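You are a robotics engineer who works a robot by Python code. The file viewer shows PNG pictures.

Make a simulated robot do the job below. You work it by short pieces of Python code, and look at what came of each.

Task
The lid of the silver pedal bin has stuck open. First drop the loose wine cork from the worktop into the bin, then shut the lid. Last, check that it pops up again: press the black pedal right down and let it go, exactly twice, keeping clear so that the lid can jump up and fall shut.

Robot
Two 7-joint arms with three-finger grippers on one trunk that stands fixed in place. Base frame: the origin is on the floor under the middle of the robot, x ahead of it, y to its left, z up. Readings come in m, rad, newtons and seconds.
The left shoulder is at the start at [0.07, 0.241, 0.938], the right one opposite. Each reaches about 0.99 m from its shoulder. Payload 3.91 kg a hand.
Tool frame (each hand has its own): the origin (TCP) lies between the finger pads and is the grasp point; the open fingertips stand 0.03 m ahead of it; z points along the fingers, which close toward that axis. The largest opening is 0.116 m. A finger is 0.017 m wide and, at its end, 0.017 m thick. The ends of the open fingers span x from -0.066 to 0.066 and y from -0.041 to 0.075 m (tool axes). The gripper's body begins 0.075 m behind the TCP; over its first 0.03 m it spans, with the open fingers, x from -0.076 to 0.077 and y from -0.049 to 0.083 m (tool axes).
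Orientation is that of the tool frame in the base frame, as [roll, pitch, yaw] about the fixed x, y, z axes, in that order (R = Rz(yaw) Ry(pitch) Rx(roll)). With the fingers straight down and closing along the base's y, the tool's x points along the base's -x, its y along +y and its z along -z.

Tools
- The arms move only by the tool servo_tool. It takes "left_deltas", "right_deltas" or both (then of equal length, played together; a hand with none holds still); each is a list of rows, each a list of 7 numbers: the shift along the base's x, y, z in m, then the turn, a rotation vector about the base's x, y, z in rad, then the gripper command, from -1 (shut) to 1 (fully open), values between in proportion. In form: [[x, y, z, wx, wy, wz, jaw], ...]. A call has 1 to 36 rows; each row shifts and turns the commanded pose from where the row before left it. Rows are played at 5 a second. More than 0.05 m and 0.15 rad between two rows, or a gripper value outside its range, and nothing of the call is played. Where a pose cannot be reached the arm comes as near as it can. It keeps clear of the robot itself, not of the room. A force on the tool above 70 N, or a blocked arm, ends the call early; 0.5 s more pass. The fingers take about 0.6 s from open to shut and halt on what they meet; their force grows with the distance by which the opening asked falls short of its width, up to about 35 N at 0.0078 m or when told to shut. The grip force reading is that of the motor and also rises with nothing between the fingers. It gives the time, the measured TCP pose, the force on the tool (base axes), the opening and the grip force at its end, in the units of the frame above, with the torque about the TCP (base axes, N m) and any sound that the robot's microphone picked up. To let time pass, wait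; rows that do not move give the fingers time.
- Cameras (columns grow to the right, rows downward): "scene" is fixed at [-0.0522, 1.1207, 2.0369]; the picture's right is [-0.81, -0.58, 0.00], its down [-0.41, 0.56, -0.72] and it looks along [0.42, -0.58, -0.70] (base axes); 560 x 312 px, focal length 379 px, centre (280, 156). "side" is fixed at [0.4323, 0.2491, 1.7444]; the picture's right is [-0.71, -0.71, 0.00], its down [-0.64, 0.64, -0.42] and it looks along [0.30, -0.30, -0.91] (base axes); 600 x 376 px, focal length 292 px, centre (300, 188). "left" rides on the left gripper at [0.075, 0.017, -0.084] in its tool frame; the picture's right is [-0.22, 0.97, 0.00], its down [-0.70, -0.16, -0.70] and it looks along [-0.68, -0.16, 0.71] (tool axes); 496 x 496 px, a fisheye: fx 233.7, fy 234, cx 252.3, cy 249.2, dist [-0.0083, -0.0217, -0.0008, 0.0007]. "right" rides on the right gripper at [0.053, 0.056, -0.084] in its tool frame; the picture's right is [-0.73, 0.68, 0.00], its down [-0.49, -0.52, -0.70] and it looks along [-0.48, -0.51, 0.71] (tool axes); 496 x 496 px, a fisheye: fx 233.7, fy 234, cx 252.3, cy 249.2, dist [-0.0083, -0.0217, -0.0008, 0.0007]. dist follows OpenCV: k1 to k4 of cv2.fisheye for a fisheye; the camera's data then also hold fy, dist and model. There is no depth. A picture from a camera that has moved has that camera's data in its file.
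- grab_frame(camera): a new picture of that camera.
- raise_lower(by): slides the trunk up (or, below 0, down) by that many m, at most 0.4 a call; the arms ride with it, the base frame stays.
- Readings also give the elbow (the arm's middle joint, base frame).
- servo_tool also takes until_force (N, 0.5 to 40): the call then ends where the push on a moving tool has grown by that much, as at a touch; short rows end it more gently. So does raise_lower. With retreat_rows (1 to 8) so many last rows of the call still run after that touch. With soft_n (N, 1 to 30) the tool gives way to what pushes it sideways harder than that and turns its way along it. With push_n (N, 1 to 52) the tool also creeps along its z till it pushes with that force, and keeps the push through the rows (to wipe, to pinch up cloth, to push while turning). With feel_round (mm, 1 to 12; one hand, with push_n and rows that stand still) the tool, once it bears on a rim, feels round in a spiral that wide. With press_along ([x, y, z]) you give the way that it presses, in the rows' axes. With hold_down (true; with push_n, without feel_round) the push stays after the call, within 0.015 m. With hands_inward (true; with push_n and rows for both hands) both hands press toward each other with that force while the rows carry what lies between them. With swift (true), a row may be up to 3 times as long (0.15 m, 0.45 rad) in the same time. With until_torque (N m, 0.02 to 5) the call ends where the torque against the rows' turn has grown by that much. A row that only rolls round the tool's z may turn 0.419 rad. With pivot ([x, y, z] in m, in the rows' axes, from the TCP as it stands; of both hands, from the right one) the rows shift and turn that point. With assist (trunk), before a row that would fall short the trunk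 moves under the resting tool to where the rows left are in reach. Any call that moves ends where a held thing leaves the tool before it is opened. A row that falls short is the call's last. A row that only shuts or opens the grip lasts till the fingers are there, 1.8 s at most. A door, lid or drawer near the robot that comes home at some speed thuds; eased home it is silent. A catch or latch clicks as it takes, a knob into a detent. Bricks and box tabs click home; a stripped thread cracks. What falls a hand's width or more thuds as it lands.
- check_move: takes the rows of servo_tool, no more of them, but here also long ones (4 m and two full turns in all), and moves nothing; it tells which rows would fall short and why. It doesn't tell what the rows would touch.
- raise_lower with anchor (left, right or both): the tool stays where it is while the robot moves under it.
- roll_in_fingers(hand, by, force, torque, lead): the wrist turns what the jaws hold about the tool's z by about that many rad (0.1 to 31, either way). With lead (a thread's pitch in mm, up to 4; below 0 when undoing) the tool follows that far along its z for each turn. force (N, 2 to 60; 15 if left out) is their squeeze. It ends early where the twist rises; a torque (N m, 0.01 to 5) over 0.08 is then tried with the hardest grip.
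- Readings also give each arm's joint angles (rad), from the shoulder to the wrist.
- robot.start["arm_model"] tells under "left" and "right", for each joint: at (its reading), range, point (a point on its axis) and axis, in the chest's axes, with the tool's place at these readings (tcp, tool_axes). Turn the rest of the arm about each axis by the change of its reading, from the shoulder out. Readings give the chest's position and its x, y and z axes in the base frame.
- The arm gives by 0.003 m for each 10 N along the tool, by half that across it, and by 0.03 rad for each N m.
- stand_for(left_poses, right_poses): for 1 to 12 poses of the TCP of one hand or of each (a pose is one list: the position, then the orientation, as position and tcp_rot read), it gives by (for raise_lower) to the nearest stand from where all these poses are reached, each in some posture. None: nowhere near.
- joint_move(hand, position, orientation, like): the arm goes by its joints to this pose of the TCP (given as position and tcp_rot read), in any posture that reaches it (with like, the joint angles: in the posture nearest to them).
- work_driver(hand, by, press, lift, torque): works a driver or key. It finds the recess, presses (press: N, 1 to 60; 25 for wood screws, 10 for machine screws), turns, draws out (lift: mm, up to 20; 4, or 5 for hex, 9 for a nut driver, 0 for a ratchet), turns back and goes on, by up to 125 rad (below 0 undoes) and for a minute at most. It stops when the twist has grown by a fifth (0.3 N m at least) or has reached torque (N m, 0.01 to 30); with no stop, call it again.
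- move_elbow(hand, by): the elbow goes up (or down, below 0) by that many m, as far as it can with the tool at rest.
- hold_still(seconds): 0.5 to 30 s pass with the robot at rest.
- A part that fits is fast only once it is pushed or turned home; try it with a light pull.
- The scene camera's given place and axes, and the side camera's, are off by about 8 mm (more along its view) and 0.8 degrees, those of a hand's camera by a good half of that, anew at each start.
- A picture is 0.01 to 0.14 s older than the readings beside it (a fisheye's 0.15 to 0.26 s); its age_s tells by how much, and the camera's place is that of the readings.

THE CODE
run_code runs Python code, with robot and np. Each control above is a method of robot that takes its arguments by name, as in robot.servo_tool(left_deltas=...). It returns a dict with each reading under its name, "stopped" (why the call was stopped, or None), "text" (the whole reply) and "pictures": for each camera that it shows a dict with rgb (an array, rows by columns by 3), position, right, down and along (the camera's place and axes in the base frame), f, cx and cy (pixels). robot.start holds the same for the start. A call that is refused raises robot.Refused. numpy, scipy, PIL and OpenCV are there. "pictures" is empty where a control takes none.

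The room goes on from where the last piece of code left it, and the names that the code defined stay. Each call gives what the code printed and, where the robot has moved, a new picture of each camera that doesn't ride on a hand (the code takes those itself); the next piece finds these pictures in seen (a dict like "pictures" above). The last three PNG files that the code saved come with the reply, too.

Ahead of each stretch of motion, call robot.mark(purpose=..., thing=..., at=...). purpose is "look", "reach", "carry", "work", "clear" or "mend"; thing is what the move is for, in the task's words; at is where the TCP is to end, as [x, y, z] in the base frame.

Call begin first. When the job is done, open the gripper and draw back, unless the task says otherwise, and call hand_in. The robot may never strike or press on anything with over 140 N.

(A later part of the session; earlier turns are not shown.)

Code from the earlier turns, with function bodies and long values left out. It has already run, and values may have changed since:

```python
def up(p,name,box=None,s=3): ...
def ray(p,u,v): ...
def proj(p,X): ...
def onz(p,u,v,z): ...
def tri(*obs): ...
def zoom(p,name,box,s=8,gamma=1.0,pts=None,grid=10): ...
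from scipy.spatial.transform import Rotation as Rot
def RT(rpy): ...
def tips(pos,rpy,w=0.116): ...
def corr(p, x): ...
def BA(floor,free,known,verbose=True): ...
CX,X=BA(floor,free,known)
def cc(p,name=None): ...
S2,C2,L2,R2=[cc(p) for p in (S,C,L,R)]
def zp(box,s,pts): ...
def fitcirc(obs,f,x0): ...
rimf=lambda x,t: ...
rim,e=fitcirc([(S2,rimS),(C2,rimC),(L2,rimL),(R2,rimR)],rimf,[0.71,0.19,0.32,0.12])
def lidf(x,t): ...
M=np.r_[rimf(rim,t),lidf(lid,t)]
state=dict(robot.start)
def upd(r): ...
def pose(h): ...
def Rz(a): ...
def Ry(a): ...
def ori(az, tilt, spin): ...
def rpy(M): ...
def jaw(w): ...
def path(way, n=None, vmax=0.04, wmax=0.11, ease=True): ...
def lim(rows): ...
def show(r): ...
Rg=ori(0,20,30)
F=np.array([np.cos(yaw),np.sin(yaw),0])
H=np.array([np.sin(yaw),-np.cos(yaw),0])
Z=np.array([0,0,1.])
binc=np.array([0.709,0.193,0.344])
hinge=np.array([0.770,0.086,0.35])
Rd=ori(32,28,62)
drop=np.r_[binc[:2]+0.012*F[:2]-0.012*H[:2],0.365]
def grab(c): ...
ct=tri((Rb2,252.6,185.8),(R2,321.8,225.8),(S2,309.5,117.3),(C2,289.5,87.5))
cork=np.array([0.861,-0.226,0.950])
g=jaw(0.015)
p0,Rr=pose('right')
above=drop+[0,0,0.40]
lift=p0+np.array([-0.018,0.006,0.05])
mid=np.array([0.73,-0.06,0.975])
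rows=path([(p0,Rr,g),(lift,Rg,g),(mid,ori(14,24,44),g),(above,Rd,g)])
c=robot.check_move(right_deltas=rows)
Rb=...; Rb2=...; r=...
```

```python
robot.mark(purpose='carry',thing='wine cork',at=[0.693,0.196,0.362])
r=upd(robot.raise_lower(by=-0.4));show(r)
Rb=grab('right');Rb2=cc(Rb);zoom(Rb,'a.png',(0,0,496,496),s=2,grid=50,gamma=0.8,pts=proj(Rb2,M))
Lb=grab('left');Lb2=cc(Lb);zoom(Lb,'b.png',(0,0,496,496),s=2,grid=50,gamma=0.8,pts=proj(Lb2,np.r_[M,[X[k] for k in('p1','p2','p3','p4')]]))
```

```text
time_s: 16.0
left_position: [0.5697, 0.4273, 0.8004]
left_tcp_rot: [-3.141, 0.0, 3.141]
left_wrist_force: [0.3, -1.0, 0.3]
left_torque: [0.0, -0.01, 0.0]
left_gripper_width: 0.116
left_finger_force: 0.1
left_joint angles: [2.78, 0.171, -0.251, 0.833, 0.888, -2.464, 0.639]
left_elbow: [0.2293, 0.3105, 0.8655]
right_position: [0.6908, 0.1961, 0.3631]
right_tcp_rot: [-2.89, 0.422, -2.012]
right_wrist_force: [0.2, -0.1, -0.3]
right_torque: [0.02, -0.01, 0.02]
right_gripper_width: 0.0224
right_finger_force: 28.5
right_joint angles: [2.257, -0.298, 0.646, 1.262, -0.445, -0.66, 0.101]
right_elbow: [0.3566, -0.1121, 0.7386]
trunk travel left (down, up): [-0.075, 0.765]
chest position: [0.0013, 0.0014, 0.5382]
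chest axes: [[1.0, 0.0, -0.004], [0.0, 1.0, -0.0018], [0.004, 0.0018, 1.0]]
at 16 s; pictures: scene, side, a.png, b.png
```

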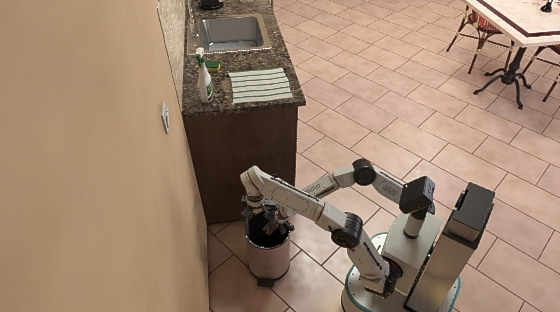

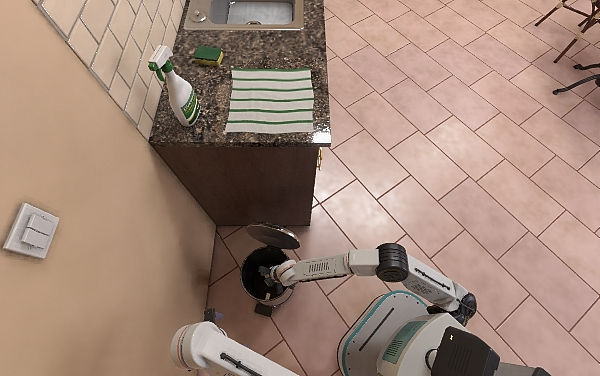

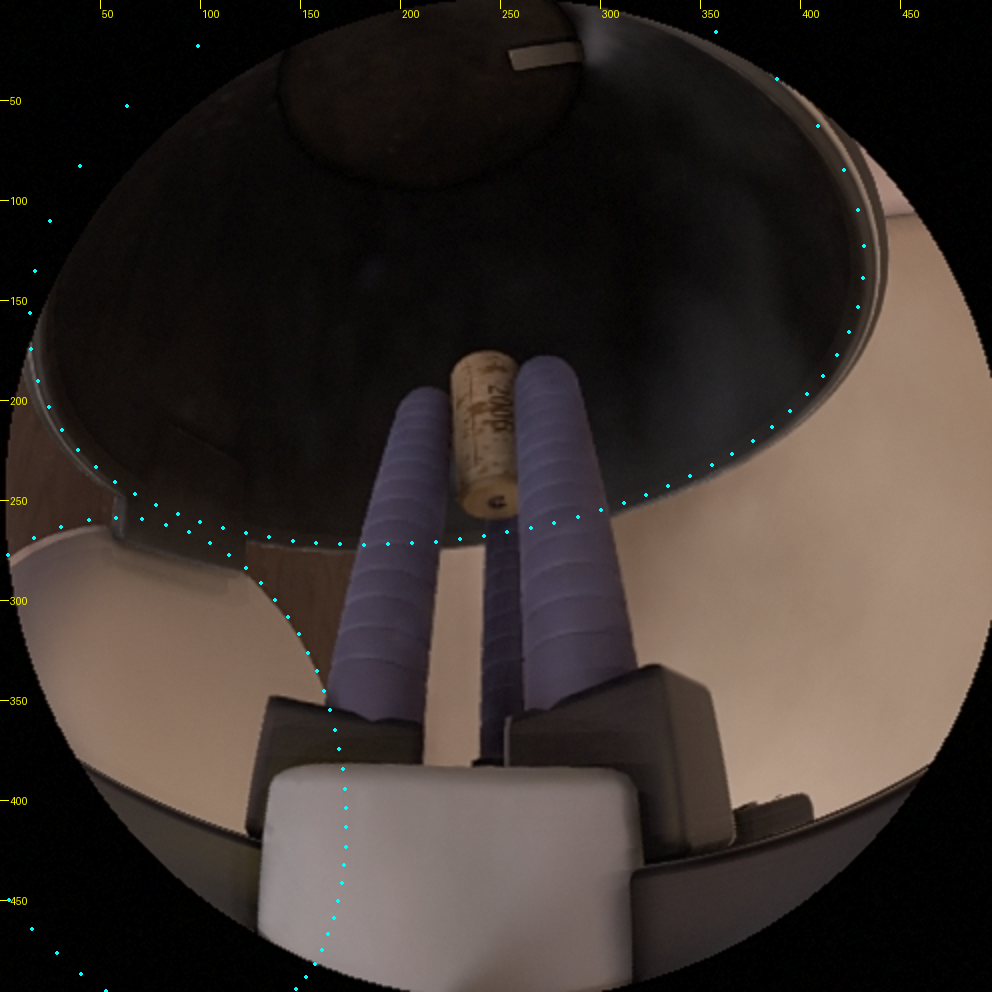

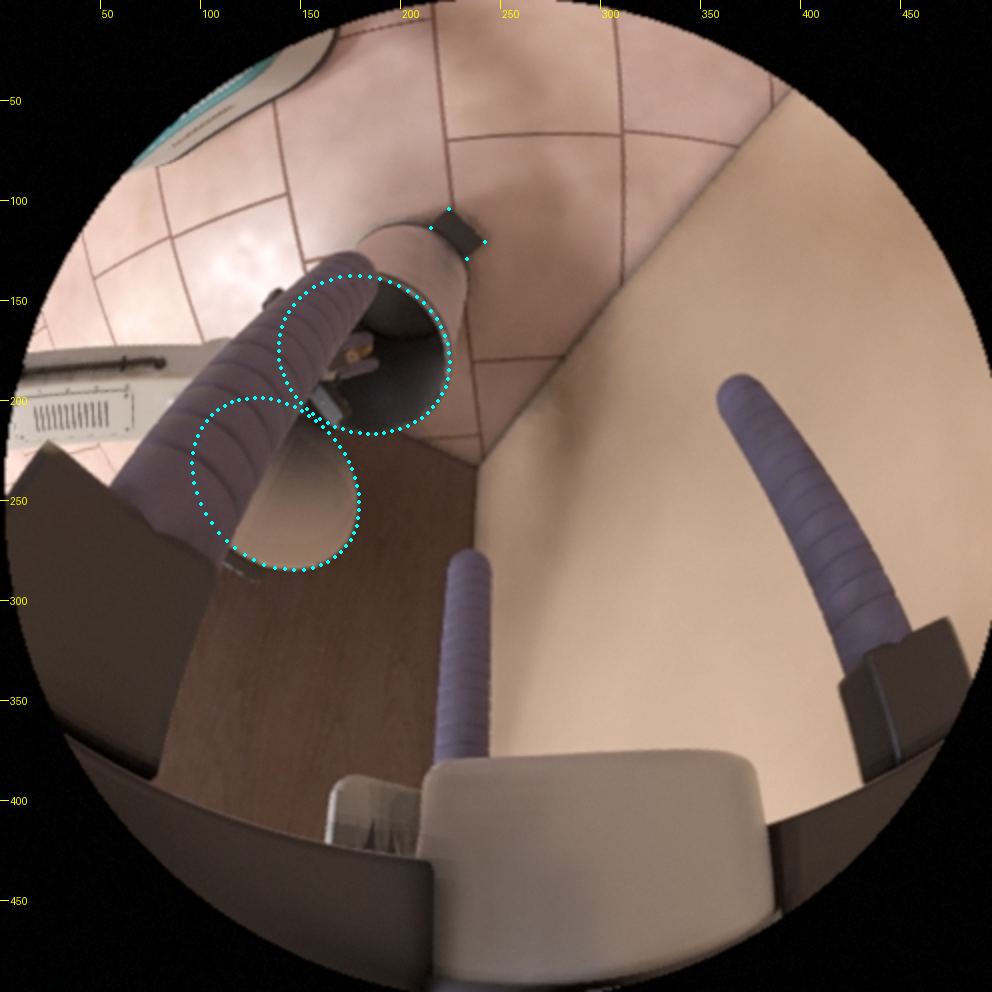

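```python
robot.mark(purpose='clear',thing='wine cork',at=list(state['right_position']))
r=upd(robot.servo_tool(right_deltas=[[0,0,0,0,0,0,jaw(0.06)]]*3));show(r)
Rb=grab('right');Rb2=cc(Rb);zoom(Rb,'a.png',(0,0,496,496),s=2,grid=50,gamma=0.6)
```

```text
time_s: 17.2
left_position: [0.5697, 0.4275, 0.7999]
left_tcp_rot: [-3.141, -0.001, 3.141]
left_wrist_force: [-0.2, 0.4, 0.3]
left_mean force: [0.11, -0.04, -0.03]
left_torque: [-0.01, 0.03, -0.02]
left_gripper_width: 0.116
left_finger_force: 0.1
left_joint angles: [2.78, 0.171, -0.251, 0.834, 0.887, -2.463, 0.637]
left_elbow: [0.2293, 0.3105, 0.8655]
right_position: [0.6911, 0.1962, 0.3627]
right_tcp_rot: [-2.89, 0.421, -2.003]
right_wrist_force: [-0.9, -0.4, -0.5]
right_mean force: [-0.17, -0.12, 0.33]
right_torque: [0.0, 0.0, -0.03]
right_gripper_width: 0.0603
right_finger_force: 0.0
right_joint angles: [2.251, -0.295, 0.649, 1.258, -0.447, -0.663, 0.091]
right_elbow: [0.3563, -0.117, 0.7402]
right joints allow a turn about the tool's z of: [0.0, -3.491]
trunk travel left (down, up): [-0.075, 0.765]
chest position: [0.0014, 0.0015, 0.5382]
chest axes: [[1.0, 0.0, -0.0041], [0.0, 1.0, -0.0018], [0.0041, 0.0018, 1.0]]
heard: thud
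at 17 s; pictures: scene, side, a.png
```

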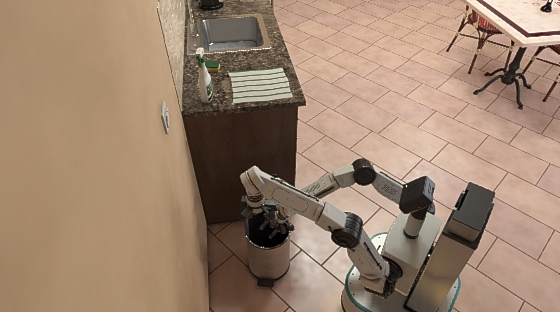

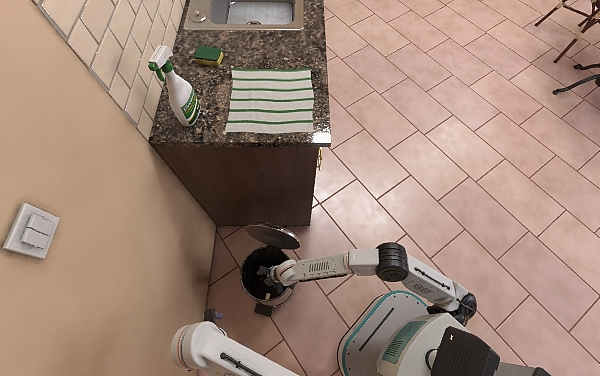

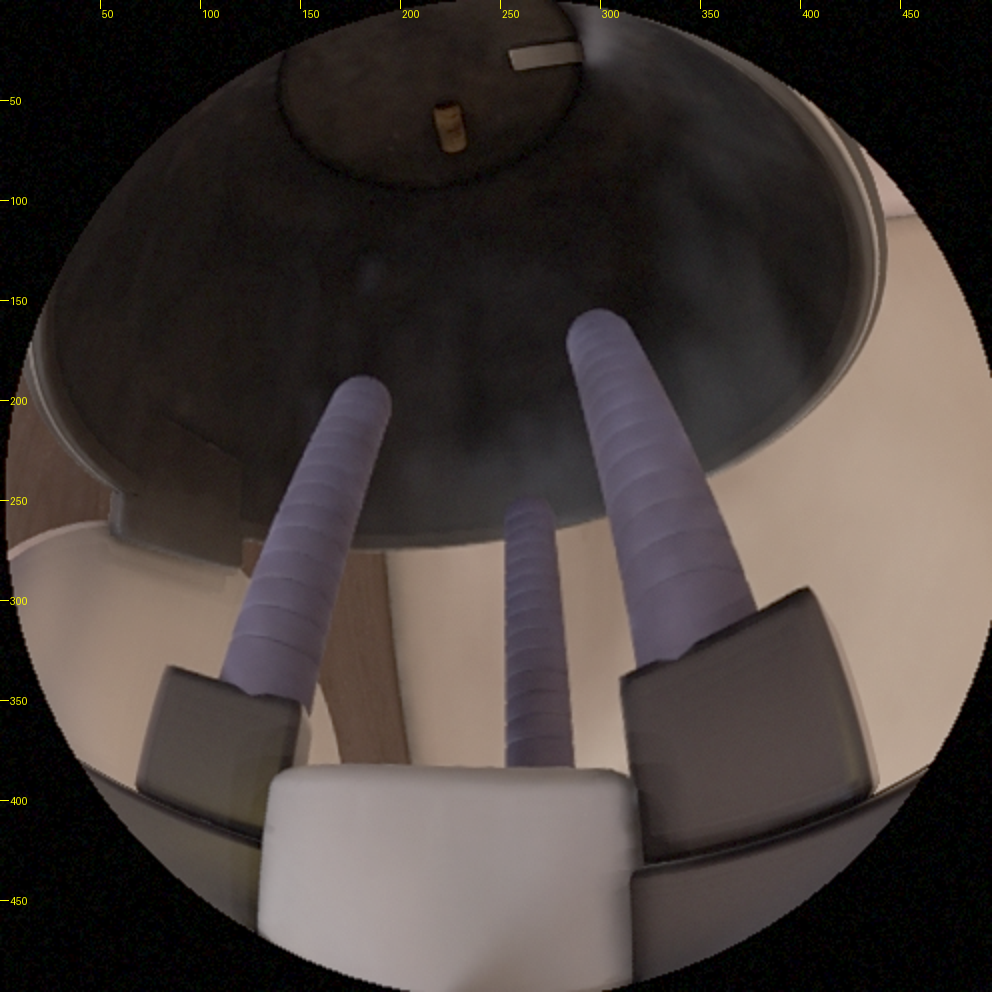

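```python
def hand_pts(p,Rm,w,cam):
    pts=[];r=w/2+0.0085
    for ang in (90,-30,210):
        d=np.array([np.cos(np.radians(ang)),np.sin(np.radians(ang)),0])
        for z in np.linspace(0.0215,-0.075,8): pts.append(np.r_[d*r+[0,0,z],0.0085])
        for q in np.linspace(0.02,0.072,4):
            for z in(-0.087,-0.11): pts.append(np.r_[d*q+[0,0,z],0.017])
    pts.append(np.r_[cam,0.025])
    for z in(-0.11,-0.15,-0.19): pts.append([0,0,z,0.042])
    pts.append([0,0,-0.245,0.06])
    pts=np.array(pts);return p+pts[:,:3]@Rm.T,pts[:,3]
def lid_pts(a):
    a=np.radians(a);u=np.cos(a)*F+np.sin(a)*Z;n=-np.sin(a)*F+np.cos(a)*Z;o=[]
    for r in np.linspace(0,0.126,10):
        for t in np.linspace(0,2*np.pi,60):
            b=hinge+u*(0.125+r*np.cos(t))+H*r*np.sin(t);o+=[b,b+n*(0.012+0.022*(1-(r/0.126)**2))]
    for h in np.linspace(-0.035,0.035,8): o.append(hinge+u*0.268+H*h+n*0.005)
    return np.array(o)
def clear(p,Rm,w,cam,obs):
    q,rad=hand_pts(p,Rm,w,cam);d=np.linalg.norm(q[:,None]-obs[None],axis=2).min(1)-rad;return d
def walk(p,Rm,rows):
    for r in rows:
        p=p+r[:3];Rm=Rot.from_rotvec(r[3:6]).as_matrix()@Rm;yield p,Rm,(r[6]+1)*0.058
camR=[0.053,0.056,-0.084];camL=[0.075,0.017,-0.084]
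def B(f,h,z): return np.r_[(hinge+f*F+h*H)[:2],z]
Rl=ori(48,42,78)
def lidtcp(a,Rm=Rl,rho=0.205,nn=0.042):
    a=np.radians(a);u=np.cos(a)*F+np.sin(a)*Z;n=-np.sin(a)*F+np.cos(a)*Z
    return hinge+rho*u+nn*n-0.0215*Rm[:,2]
p0,Rr=pose('right')
way=[(p0,Rr,jaw(0.06)),(B(0.11,-0.075,0.53),ori(35,31,65),jaw(0.01)),(B(0.03,-0.125,0.645),ori(41,36,71),-1),(B(-0.065,-0.085,0.635),ori(46,40,76),-1),(lidtcp(101),Rl,-1)]
rowsA=path(way);print(lim(rowsA),lidtcp(101))
ob=np.r_[lid_pts(94.5),rimf(rim,np.linspace(0,6.3,80))]
for p,Rm,w in walk(p0,Rr,rowsA):
    d=clear(p,Rm,w,camR,ob);q,rad=hand_pts(p,Rm,w,camR)
    print(p.round(3),d.min().round(3),d.argmin(),'cab',((0.994-(q[:,0]-q[:,1]))/1.414-rad).min().round(3))
arc=[(lidtcp(a),Rl,-1) for a in np.linspace(101,68,8)]
rowsB=path(arc,n=10,ease=False)
for a in(94.5,85,75,68):
    d=clear(lidtcp(a),Rl,0.003,camR,lid_pts(a));print(a,d.min().round(3),d.argmin(),np.sort(d[[i for i in range(len(d)) if i%16>=8 or i>=48]])[0].round(3))
print(robot.check_move(right_deltas=rowsA+rowsB)['text'])
```

```text
(16, np.float64(0.0453), np.float64(0.041)) [0.79969272 0.00524319 0.55919721]
[0.687 0.195 0.374] 0.045 48 cab 0.292
[0.679 0.191 0.401] 0.06 30 cab 0.295
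[0.668 0.181 0.438] 0.06 30 cab 0.295
[0.659 0.169 0.474] 0.056 30 cab 0.292
[0.653 0.155 0.508] 0.058 30 cab 0.286
[0.65  0.14  0.541] 0.066 30 cab 0.276
[0.648 0.118 0.58 ] 0.086 16 cab 0.26
[0.647 0.092 0.617] 0.072 16 cab 0.24
[0.646 0.065 0.641] 0.069 16 cab 0.219
[0.651 0.039 0.645] 0.062 16 cab 0.195
[0.682 0.008 0.642] 0.047 16 cab 0.149
[ 0.72  -0.011  0.637] 0.036 0 cab 0.105
[ 0.749 -0.012  0.624] 0.03 0 cab 0.083
[ 0.775 -0.008  0.596] 0.029 0 cab 0.066
[0.792 0.    0.571] 0.026 0 cab 0.058
[0.8   0.005 0.559] 0.024 0 cab 0.057
94.5 0.002 0 0.033
85 0.002 0 0.038
75 0.003 0 0.042
68 0.003 0 0.044
every row is in reach
at 17 s; pictures: scene, side
```

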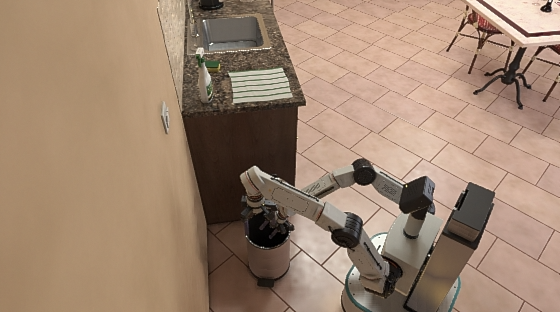

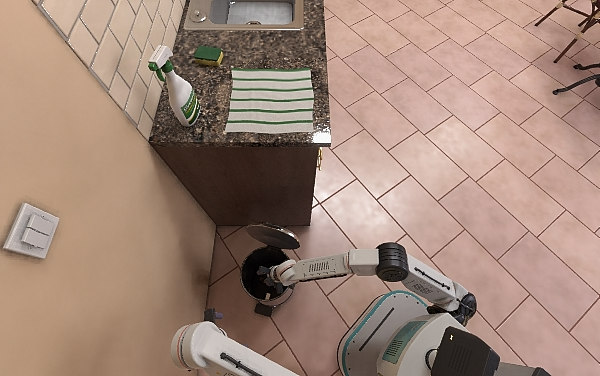

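```python
robot.mark(purpose='reach',thing='lid of the pedal bin',at=lidtcp(101).tolist())
r=upd(robot.servo_tool(right_deltas=rowsA));show(r)
Rb=grab('right');Rb2=cc(Rb);zoom(Rb,'a.png',(0,0,496,496),s=2,grid=50,gamma=0.8,pts=proj(Rb2,M))
Sb=grab('side');zoom(Sb,'b.png',(220,190,340,330),s=7,gamma=0.7)
```

```text
time_s: 21.5
left_position: [0.5695, 0.4272, 0.8002]
left_tcp_rot: [-3.141, -0.001, 3.141]
left_wrist_force: [-0.1, -1.1, -0.1]
left_torque: [-0.03, -0.02, 0.02]
left_gripper_width: 0.116
left_finger_force: 0.0
left_joint angles: [2.784, 0.171, -0.253, 0.84, 0.883, -2.457, 0.632]
left_elbow: [0.2253, 0.3124, 0.8685]
right_position: [0.7994, 0.0044, 0.5574]
right_tcp_rot: [-2.715, 0.621, -1.648]
right_wrist_force: [0.8, 0.8, -0.2]
right_torque: [0.02, 0.01, 0.05]
right_gripper_width: 0.0082
right_finger_force: 35.0
right_joint angles: [2.234, 0.286, 0.902, 1.189, -0.403, -0.866, -0.581]
right_elbow: [0.3662, -0.3209, 0.7427]
right joints allow a turn about the tool's z of: [4.363, -2.793]
trunk travel left (down, up): [-0.075, 0.765]
chest position: [0.0033, 0.0002, 0.537]
chest axes: [[1.0, 0.0, -0.0043], [-0.0001, 1.0, -0.0008], [0.0043, 0.0008, 1.0]]
at 22 s; pictures: scene, side, a.png, b.png
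```

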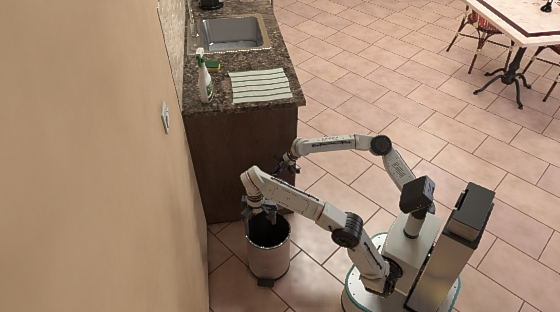

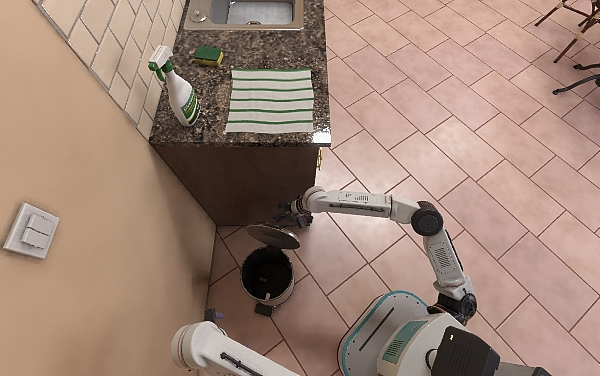

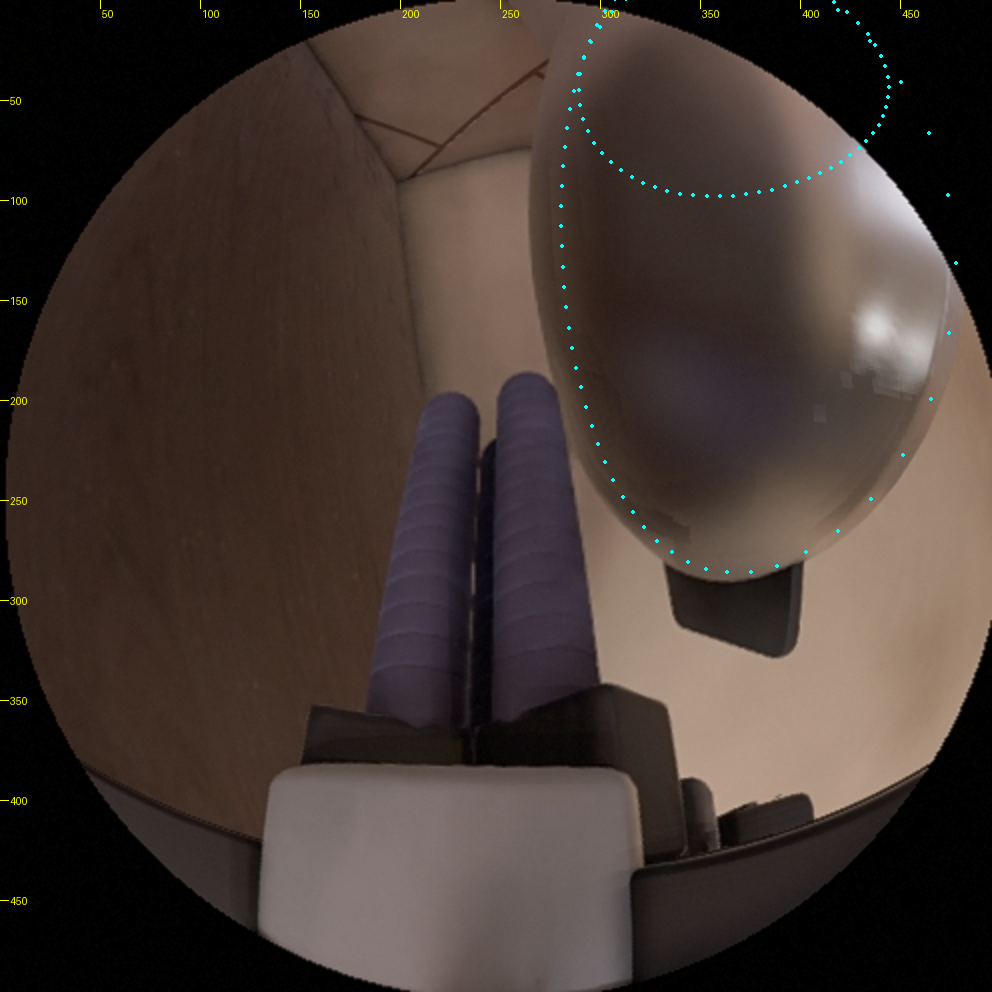

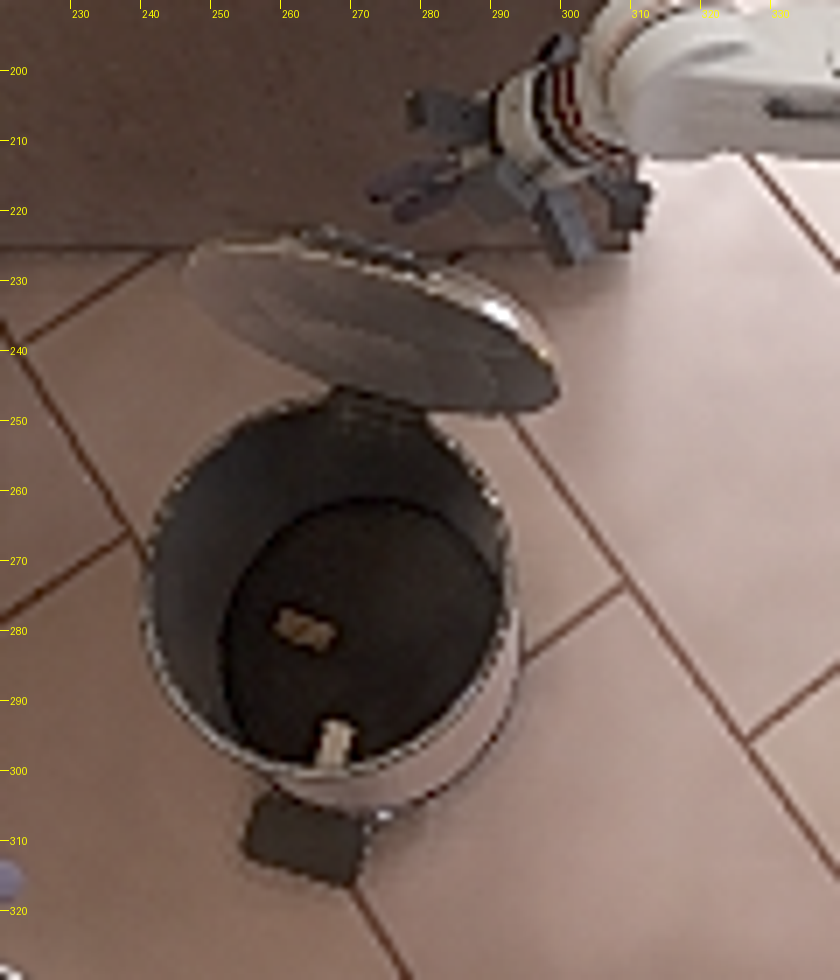

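```python
p0,Rr=pose('right')
arc=[(p0,Rr,-1)]+[(lidtcp(a),Rl,-1) for a in np.linspace(96,70,7)]
rowsB=path(arc,n=10,ease=False)
robot.mark(purpose='work',thing='lid of the pedal bin',at=lidtcp(70).tolist())
r=upd(robot.servo_tool(right_deltas=rowsB,until_force=5));show(r)
Rb=grab('right');Rb2=cc(Rb);zoom(Rb,'a.png',(0,0,496,496),s=2,grid=50,gamma=0.8,pts=proj(Rb2,M[:60]))
Sb=grab('side');zoom(Sb,'b.png',(220,190,340,330),s=7,gamma=0.7,pts=proj(S2,M[:60]))
Cb=grab('scene');zoom(Cb,'c.png',(215,155,325,300),s=7,gamma=0.7,pts=proj(C2,M[:60]))
```

```text
time_s: 27.4
left_position: [0.5695, 0.4273, 0.8002]
left_tcp_rot: [-3.141, -0.001, 3.141]
left_wrist_force: [0.1, -0.3, 0.3]
left_torque: [-0.02, -0.02, -0.01]
left_gripper_width: 0.116
left_finger_force: 0.1
left_joint angles: [2.782, 0.171, -0.251, 0.84, 0.883, -2.457, 0.632]
left_elbow: [0.2253, 0.3124, 0.8685]
right_position: [0.7445, 0.1036, 0.5746]
right_tcp_rot: [-2.717, 0.619, -1.638]
right_wrist_force: [0.1, -0.6, 0.3]
right_torque: [-0.03, -0.01, 0.02]
right_gripper_width: 0.0082
right_finger_force: 34.7
right_joint angles: [2.344, 0.136, 0.88, 1.272, -0.396, -0.778, -0.426]
right_elbow: [0.3487, -0.2664, 0.7837]
right joints allow a turn about the tool's z of: [3.84, -2.967]
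trunk travel left (down, up): [-0.075, 0.765]
chest position: [0.0032, 0.0004, 0.537]
chest axes: [[1.0, 0.0, -0.0041], [0.0, 1.0, -0.0011], [0.0041, 0.0011, 1.0]]
at 28 s; pictures: scene, side, a.png, b.png, c.png
```

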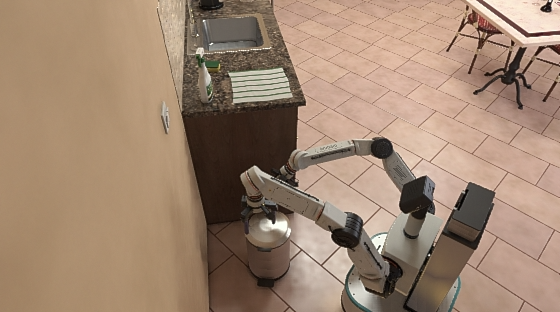

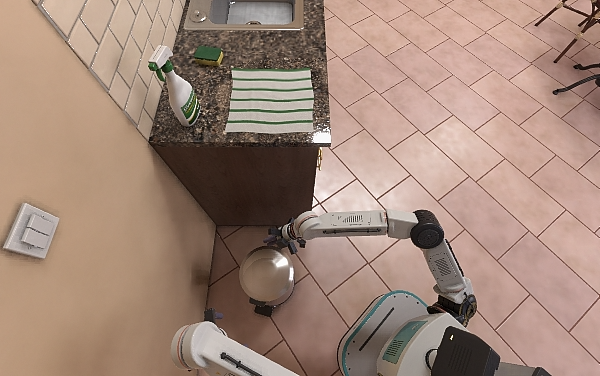

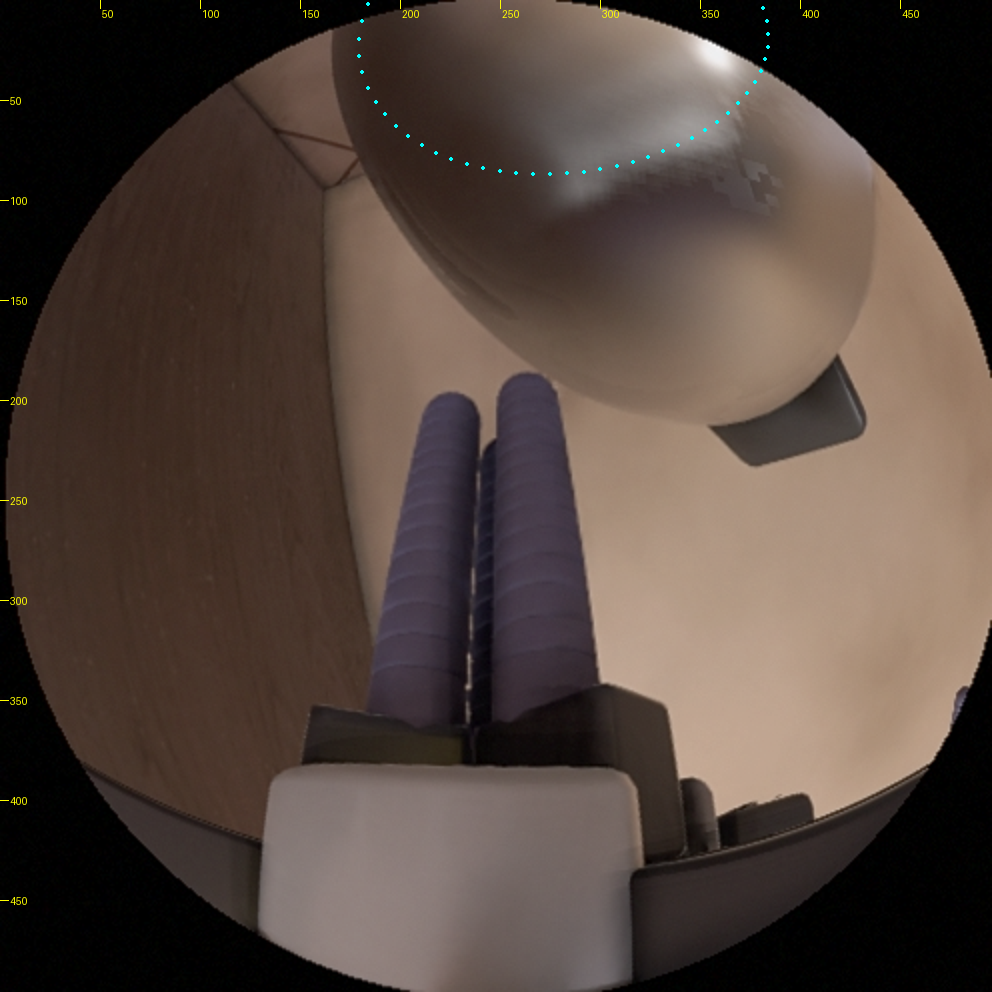

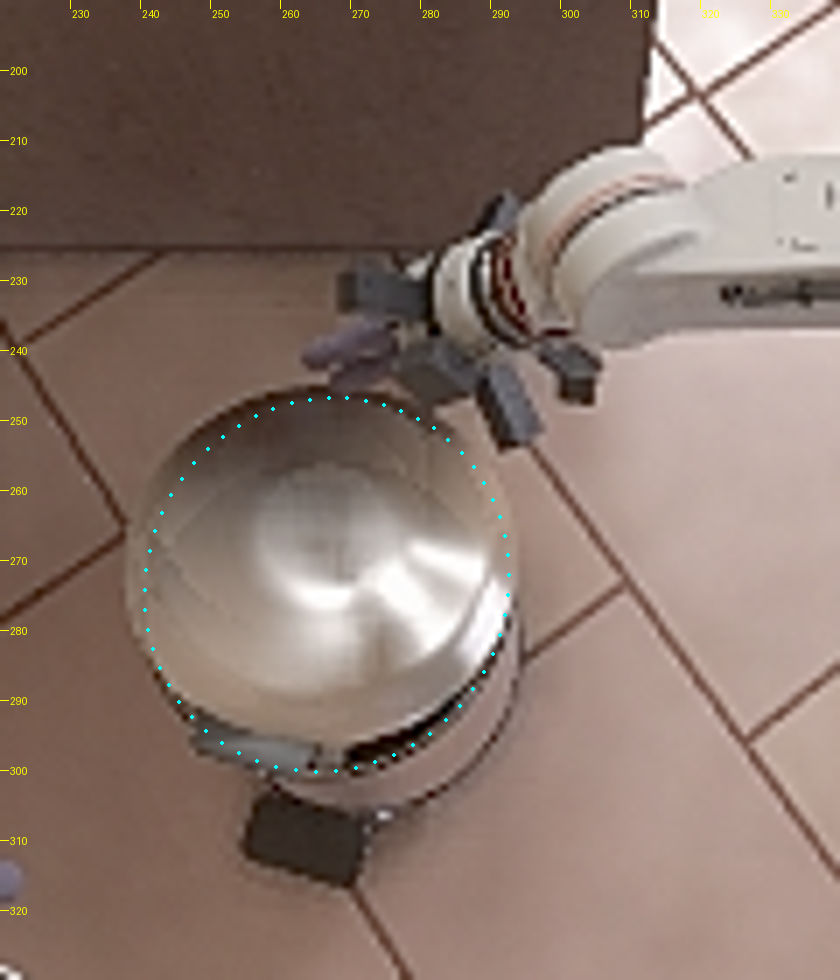

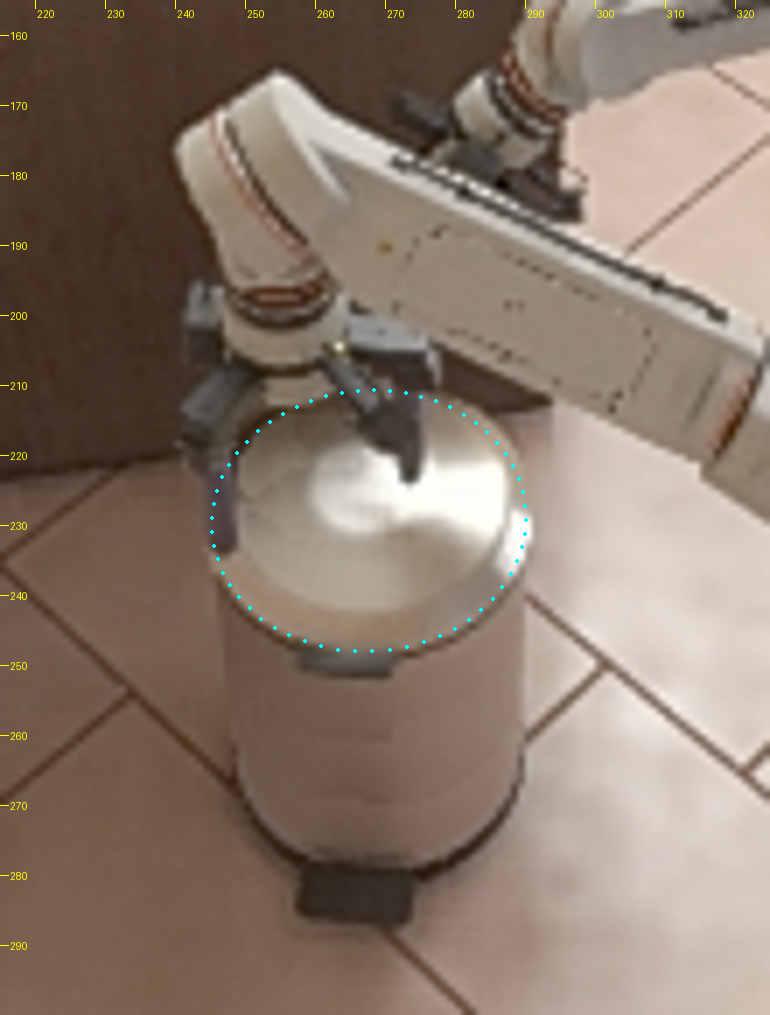

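```python
def lidring(a):
    a=np.radians(a);u=np.cos(a)*F+np.sin(a)*Z;t=np.linspace(0,2*np.pi,50)
    return hinge+np.outer(0.124+0.1245*np.cos(t),u)+np.outer(0.1245*np.sin(t),H)
Rb=grab('right');Rb2=cc(Rb);zoom(Rb,'a.png',(0,0,496,248),s=2,grid=50,gamma=0.8,pts=proj(Rb2,lidring(0)))
Sb=grab('side');zoom(Sb,'b.png',(220,220,320,330),s=7,gamma=0.7,pts=proj(S2,lidring(0)))
Lb=grab('left');Lb2=cc(Lb);zoom(Lb,'c.png',(130,90,270,230),s=7,gamma=0.7,pts=proj(Lb2,lidring(0)))
Sshut=Sb;Lshut=Lb;Cshut=grab('scene')
```

```text
at 31 s; pictures: a.png, b.png, c.png
```

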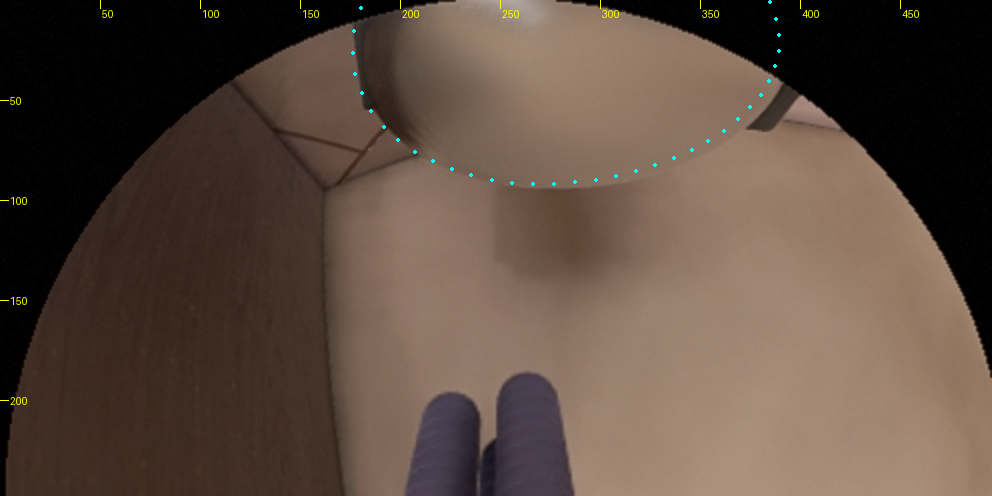

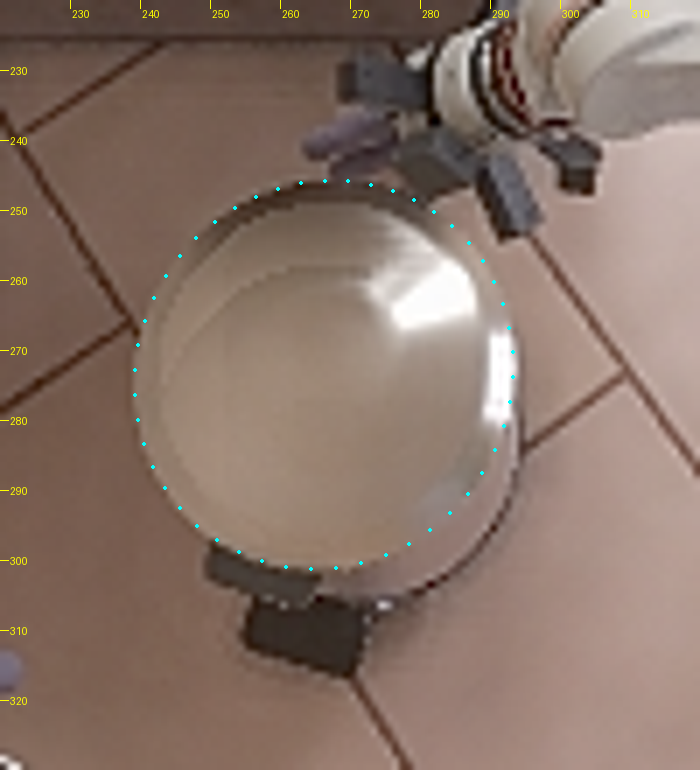

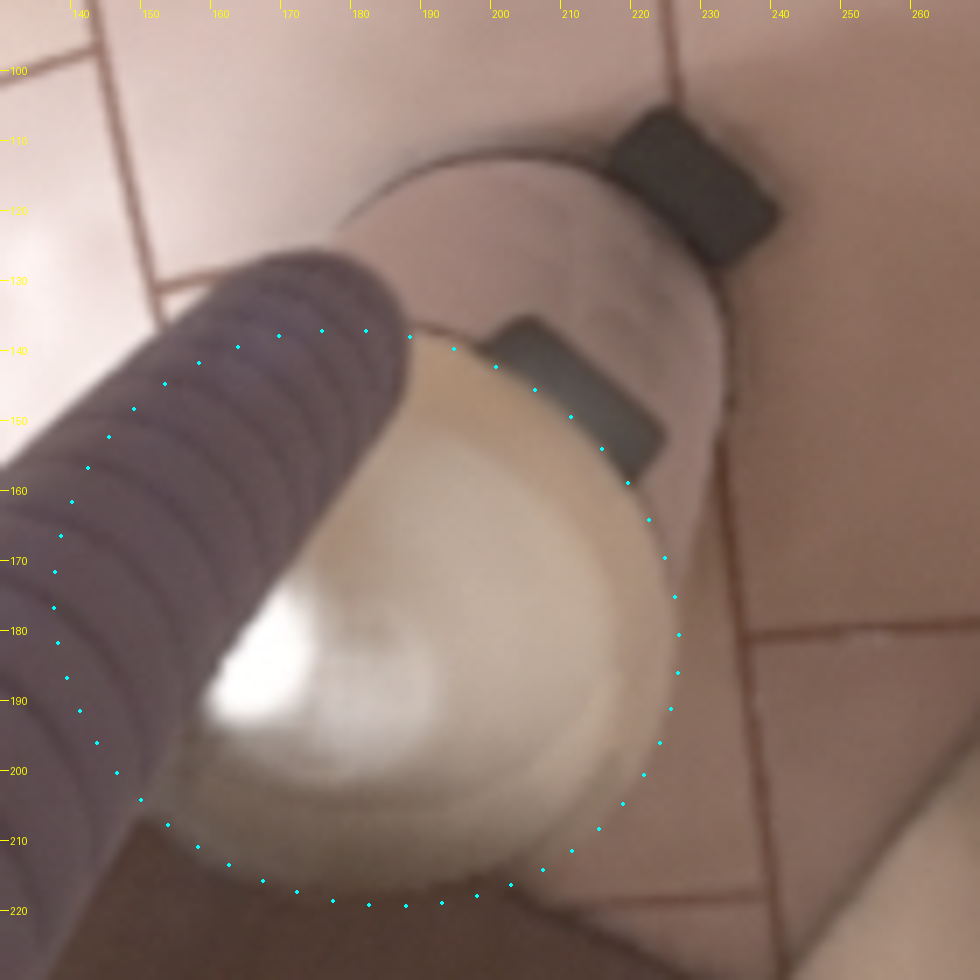

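```python
cor=zp((130,90),7,[(783,213),(663,99),(718,272),(605,158)])
pp=[tri((Lb2,*cor[0]),(S2,254.3,312),(C2,257,286.2),(L2,244.5,105))[0],
tri((Lb2,*cor[1]),(S2,270.3,317),(C2,273.7,287.2),(L2,233,94.3))[0],
tri((Lb2,*cor[2]),(S2,257.5,303),(C2,258,278.3),(L2,238.5,111))[0],
tri((Lb2,*cor[3]),(S2,273,307.5),(C2,274.3,279),(L2,227,100))[0]]
for q in pp: print(q,((q-binc)@F).round(4),((q-binc)@H).round(4))
Rp=ori(-52,35,38);print(Rp.round(3))
offA=Rp@np.array([0,0.0126,0.0215])
def pedtcp(z,r=0.155,h=0.0): # TCP so that the lowest fingertip's underside is at height z
    return np.r_[(binc+r*F+h*H)[:2],z+0.0085]-offA
pre=pedtcp(0.07);print(pre)
p0,Rl0=pose('left')
wayL=[(p0,Rl0,1),(np.array([0.578,0.41,0.42]),ori(-52,22,22),jaw(0.02)),(np.array([0.607,0.365,0.18]),ori(-52,32,34),-1),(pre,Rp,-1)]
rowsL=path(wayL,vmax=0.043);print(lim(rowsL))
tt=np.linspace(0,2*np.pi,120)
body=np.concatenate([np.stack([binc[0]+0.123*np.cos(tt),binc[1]+0.123*np.sin(tt),z+0*tt],1) for z in np.arange(0,0.35,0.01)])
ob=np.r_[body,lid_pts(0)]
print([clear(p,Rm,w,camL,ob).min().round(3) for p,Rm,w in walk(p0,Rl0,rowsL)])
sweep=np.concatenate([lid_pts(a)[::3] for a in range(0,95,10)])
for z in(0.04,0.02,0.005):
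    d=clear(pedtcp(z),Rp,0.008,camL,ob);q,rad=hand_pts(pedtcp(z),Rp,0.008,camL)
    print(z,d.min().round(3),d.argmin(),clear(pedtcp(z),Rp,0.008,camL,sweep).min().round(3),np.sort(q[:,2]-rad)[:4].round(3))
print(robot.check_move(left_deltas=rowsL+[[0,0,-0.03,0,0,0,-1]]*2)['text'])
pr,Rr=pose('right')
back=np.array([0.60,-0.07,0.73])
rowsR=path([(pr,Rr,-1),(back,Rr,1)]);print(lim(rowsR),clear(back,Rr,0.116,camR,sweep).min())
print(robot.check_move(right_deltas=rowsR)['text'])
```

```text
[0.662  0.3645 0.0313] 0.1726 0.0429
[0.5834 0.3211 0.0392] 0.1732 -0.0468
[0.6855 0.3241 0.0325] 0.1258 0.0437
[0.6067 0.2823 0.0432] 0.1279 -0.0455
[[-0.788 -0.504  0.353]
 [-0.616  0.646 -0.452]
 [-0.    -0.574 -0.819]]
[0.63190788 0.32975509 0.10333883]
(19, np.float64(0.0427), np.float64(0.06))
[np.float64(0.405), np.float64(0.379), np.float64(0.341), np.float64(0.303), np.float64(0.266), np.float64(0.228), np.float64(0.191), np.float64(0.155), np.float64(0.123), np.float64(0.096), np.float64(0.079), np.float64(0.078), np.float64(0.086), np.float64(0.074), np.float64(0.065), np.float64(0.052), np.float64(0.033), np.float64(0.016), np.float64(0.009)]
0.04 0.007 16 0.112 [0.04  0.051 0.051 0.051]
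0.02 0.007 16 0.122 [0.02  0.031 0.031 0.031]
0.005 0.008 16 0.131 [0.005 0.016 0.016 0.016]
every row is in reach
(9, np.float64(0.0392), np.float64(0.0)) 0.18443884155188692
every row is in reach
at 33 s; pictures: scene, side
```

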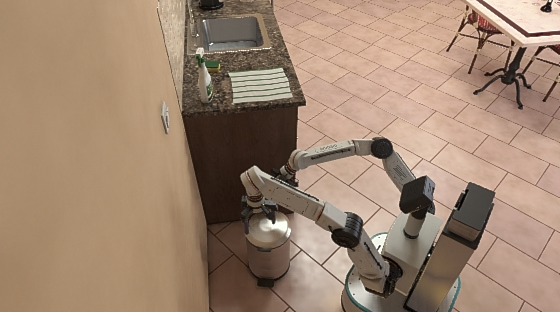

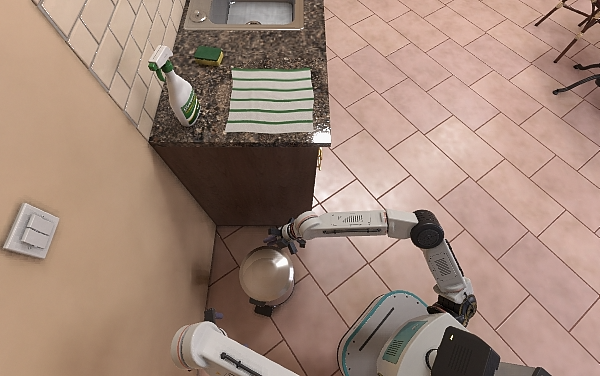

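```python
robot.mark(purpose='clear',thing='lid of the pedal bin',at=back.tolist())
r=upd(robot.servo_tool(right_deltas=rowsR));print(r['stopped'],r['right_position'],r['right_gripper_width'])
pre=pedtcp(0.075,r=0.166)
p0,Rl0=pose('left')
wayL=[(p0,Rl0,1),(np.array([0.580,0.405,0.42]),ori(-52,22,22),jaw(0.02)),(np.array([0.607,0.365,0.20]),ori(-52,32,34),-1),(pre,Rp,-1)]
rowsL=path(wayL,vmax=0.043);print(lim(rowsL),min(clear(p,Rm,w,camL,ob).min().round(3) for p,Rm,w in walk(p0,Rl0,rowsL)))
robot.mark(purpose='reach',thing='black pedal',at=pre.tolist())
r=upd(robot.servo_tool(left_deltas=rowsL));show(r)
Lc=grab('left');Lc2=cc(Lc);zoom(Lc,'a.png',(0,0,496,496),s=2,grid=50,gamma=0.7,pts=proj(Lc2,pp))
```

```text
None [0.6016, -0.0703, 0.7296] 0.1159
(19, np.float64(0.0417), np.float64(0.059)) 0.02
time_s: 40.4
left_position: [0.6265, 0.3376, 0.1096]
left_tcp_rot: [-2.534, 0.003, -2.478]
left_wrist_force: [0.7, -0.4, -0.6]
left_torque: [0.02, 0.0, 0.0]
left_gripper_width: 0.0085
left_finger_force: 35.1
left_joint angles: [1.998, 0.733, 0.183, 1.63, 0.63, -0.349, -0.4]
left_elbow: [0.3368, 0.4844, 0.6236]
right_position: [0.6015, -0.07, 0.73]
right_tcp_rot: [-2.722, 0.618, -1.643]
right_wrist_force: [0.8, -0.1, 0.1]
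right_torque: [0.05, -0.01, 0.03]
right_gripper_width: 0.1159
right_finger_force: 0.0
right_joint angles: [2.779, 0.6, 0.876, 1.649, -0.284, -1.119, -0.328]
right_elbow: [0.2048, -0.4301, 0.8291]
left joints allow a turn about the tool's z of: [3.84, -3.665]
trunk travel left (down, up): [-0.075, 0.765]
chest position: [0.0023, 0.0006, 0.5366]
chest axes: [[1.0, 0.0, -0.0037], [0.0, 1.0, -0.0006], [0.0037, 0.0006, 1.0]]
at 41 s; pictures: scene, side, a.png
```

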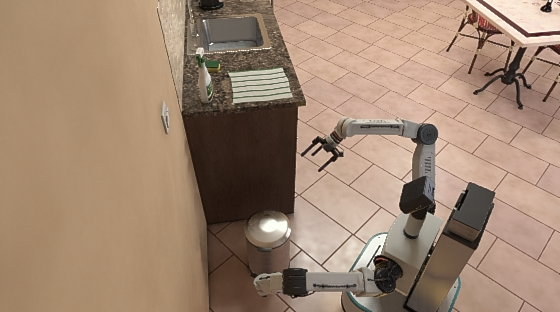

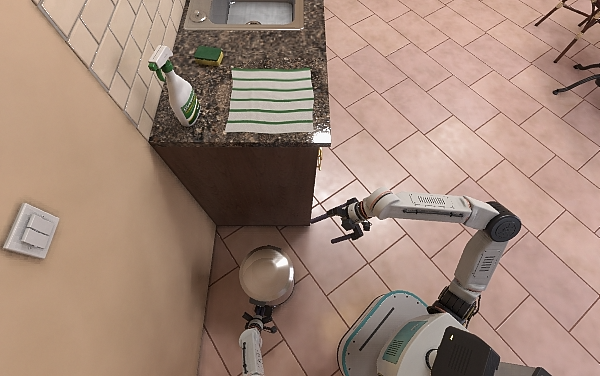

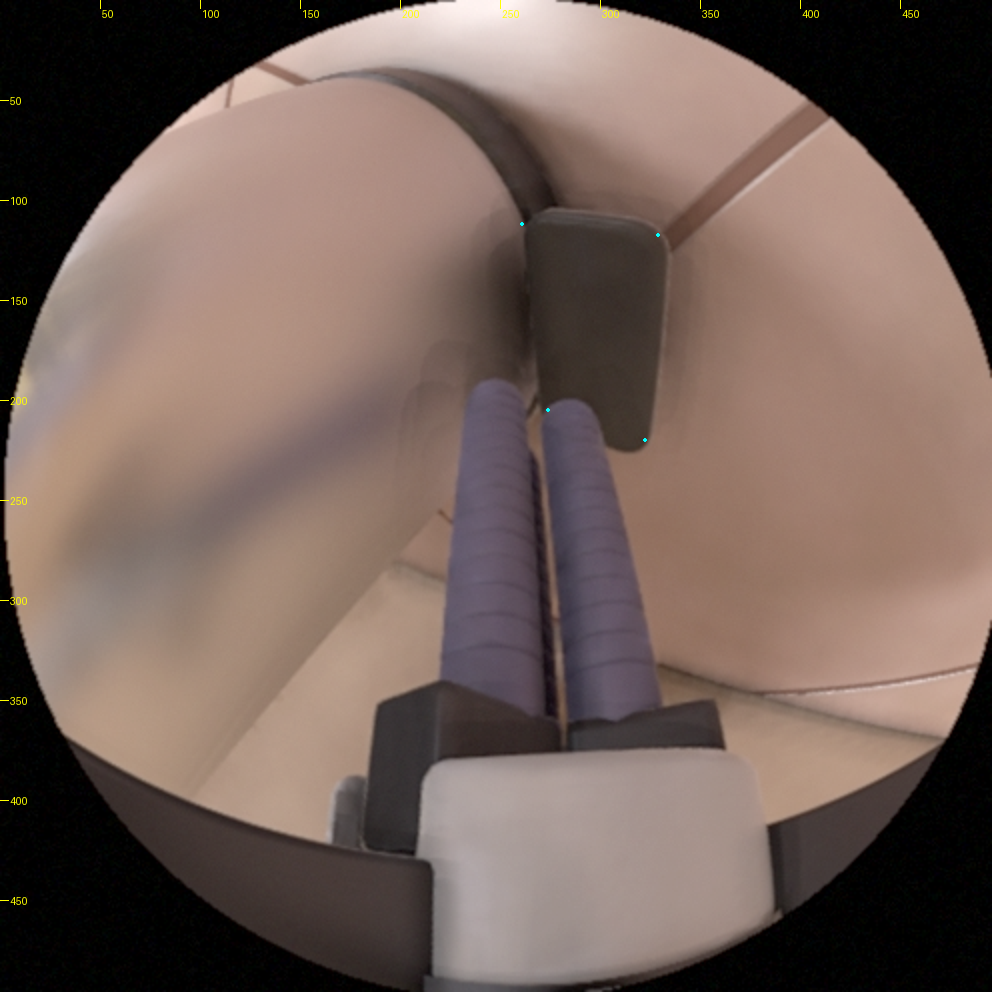

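```python
# pedal outline points (top face) in the close picture
outl=[(333.5,135),(332,165),(329,192),(325.5,215),(300,107.5),(285,105.5),(312,109.5),(263,125),(264,150),(267,180),(308,225),(315,225.5)]
for z in(0.032,0.036,0.04,0.044):
    q=np.array([onz(Lc2,u,v,z) for u,v in outl])-binc
    print(z,'f',(q@F).round(3),'\n      h',(q@H).round(3))
# base ring on floor
q=np.array([onz(Lc2,u,v,0.0) for u,v in [(200,33.5),(225,42),(250,62),(268,82),(278,100)]])-binc
print(np.hypot(q[:,0],q[:,1]).round(3))
pl,Rl1=pose('left');T=tips(pl,state['left_tcp_rot'],0.0085);print(((T-binc)@F).round(4),((T-binc)@H).round(4),T[:,2])
zoom(Lc,'a.png',(200,80,360,250),s=6,gamma=0.7,pts=np.r_[proj(Lc2,T),outl])
```

```text
0.032 f [0.174 0.175 0.175 0.175 0.151 0.14  0.159 0.121 0.12  0.12  0.16  0.167] 
      h [-0.033 -0.01   0.013  0.036 -0.049 -0.049 -0.048 -0.031 -0.01   0.019
  0.054  0.052]
0.036 f [0.176 0.176 0.176 0.176 0.153 0.142 0.161 0.124 0.122 0.123 0.162 0.168] 
      h [-0.035 -0.013  0.01   0.033 -0.05  -0.05  -0.049 -0.033 -0.012  0.016
  0.05   0.048]
0.04 f [0.177 0.177 0.177 0.177 0.155 0.144 0.162 0.126 0.125 0.125 0.163 0.169] 
      h [-0.036 -0.015  0.007  0.029 -0.051 -0.051 -0.051 -0.035 -0.014  0.013
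  0.046  0.044]
0.044 f [0.178 0.178 0.178 0.178 0.156 0.146 0.164 0.129 0.128 0.128 0.165 0.171] 
      h [-0.038 -0.017  0.004  0.026 -0.052 -0.052 -0.052 -0.036 -0.017  0.01
  0.042  0.04 ]
[0.127 0.125 0.123 0.125 0.125]
[0.1647 0.1475 0.1508] [-0.0008 -0.0094  0.0124] [0.0846692  0.09555435 0.0956206 ]
at 41 s; pictures: a.png
```

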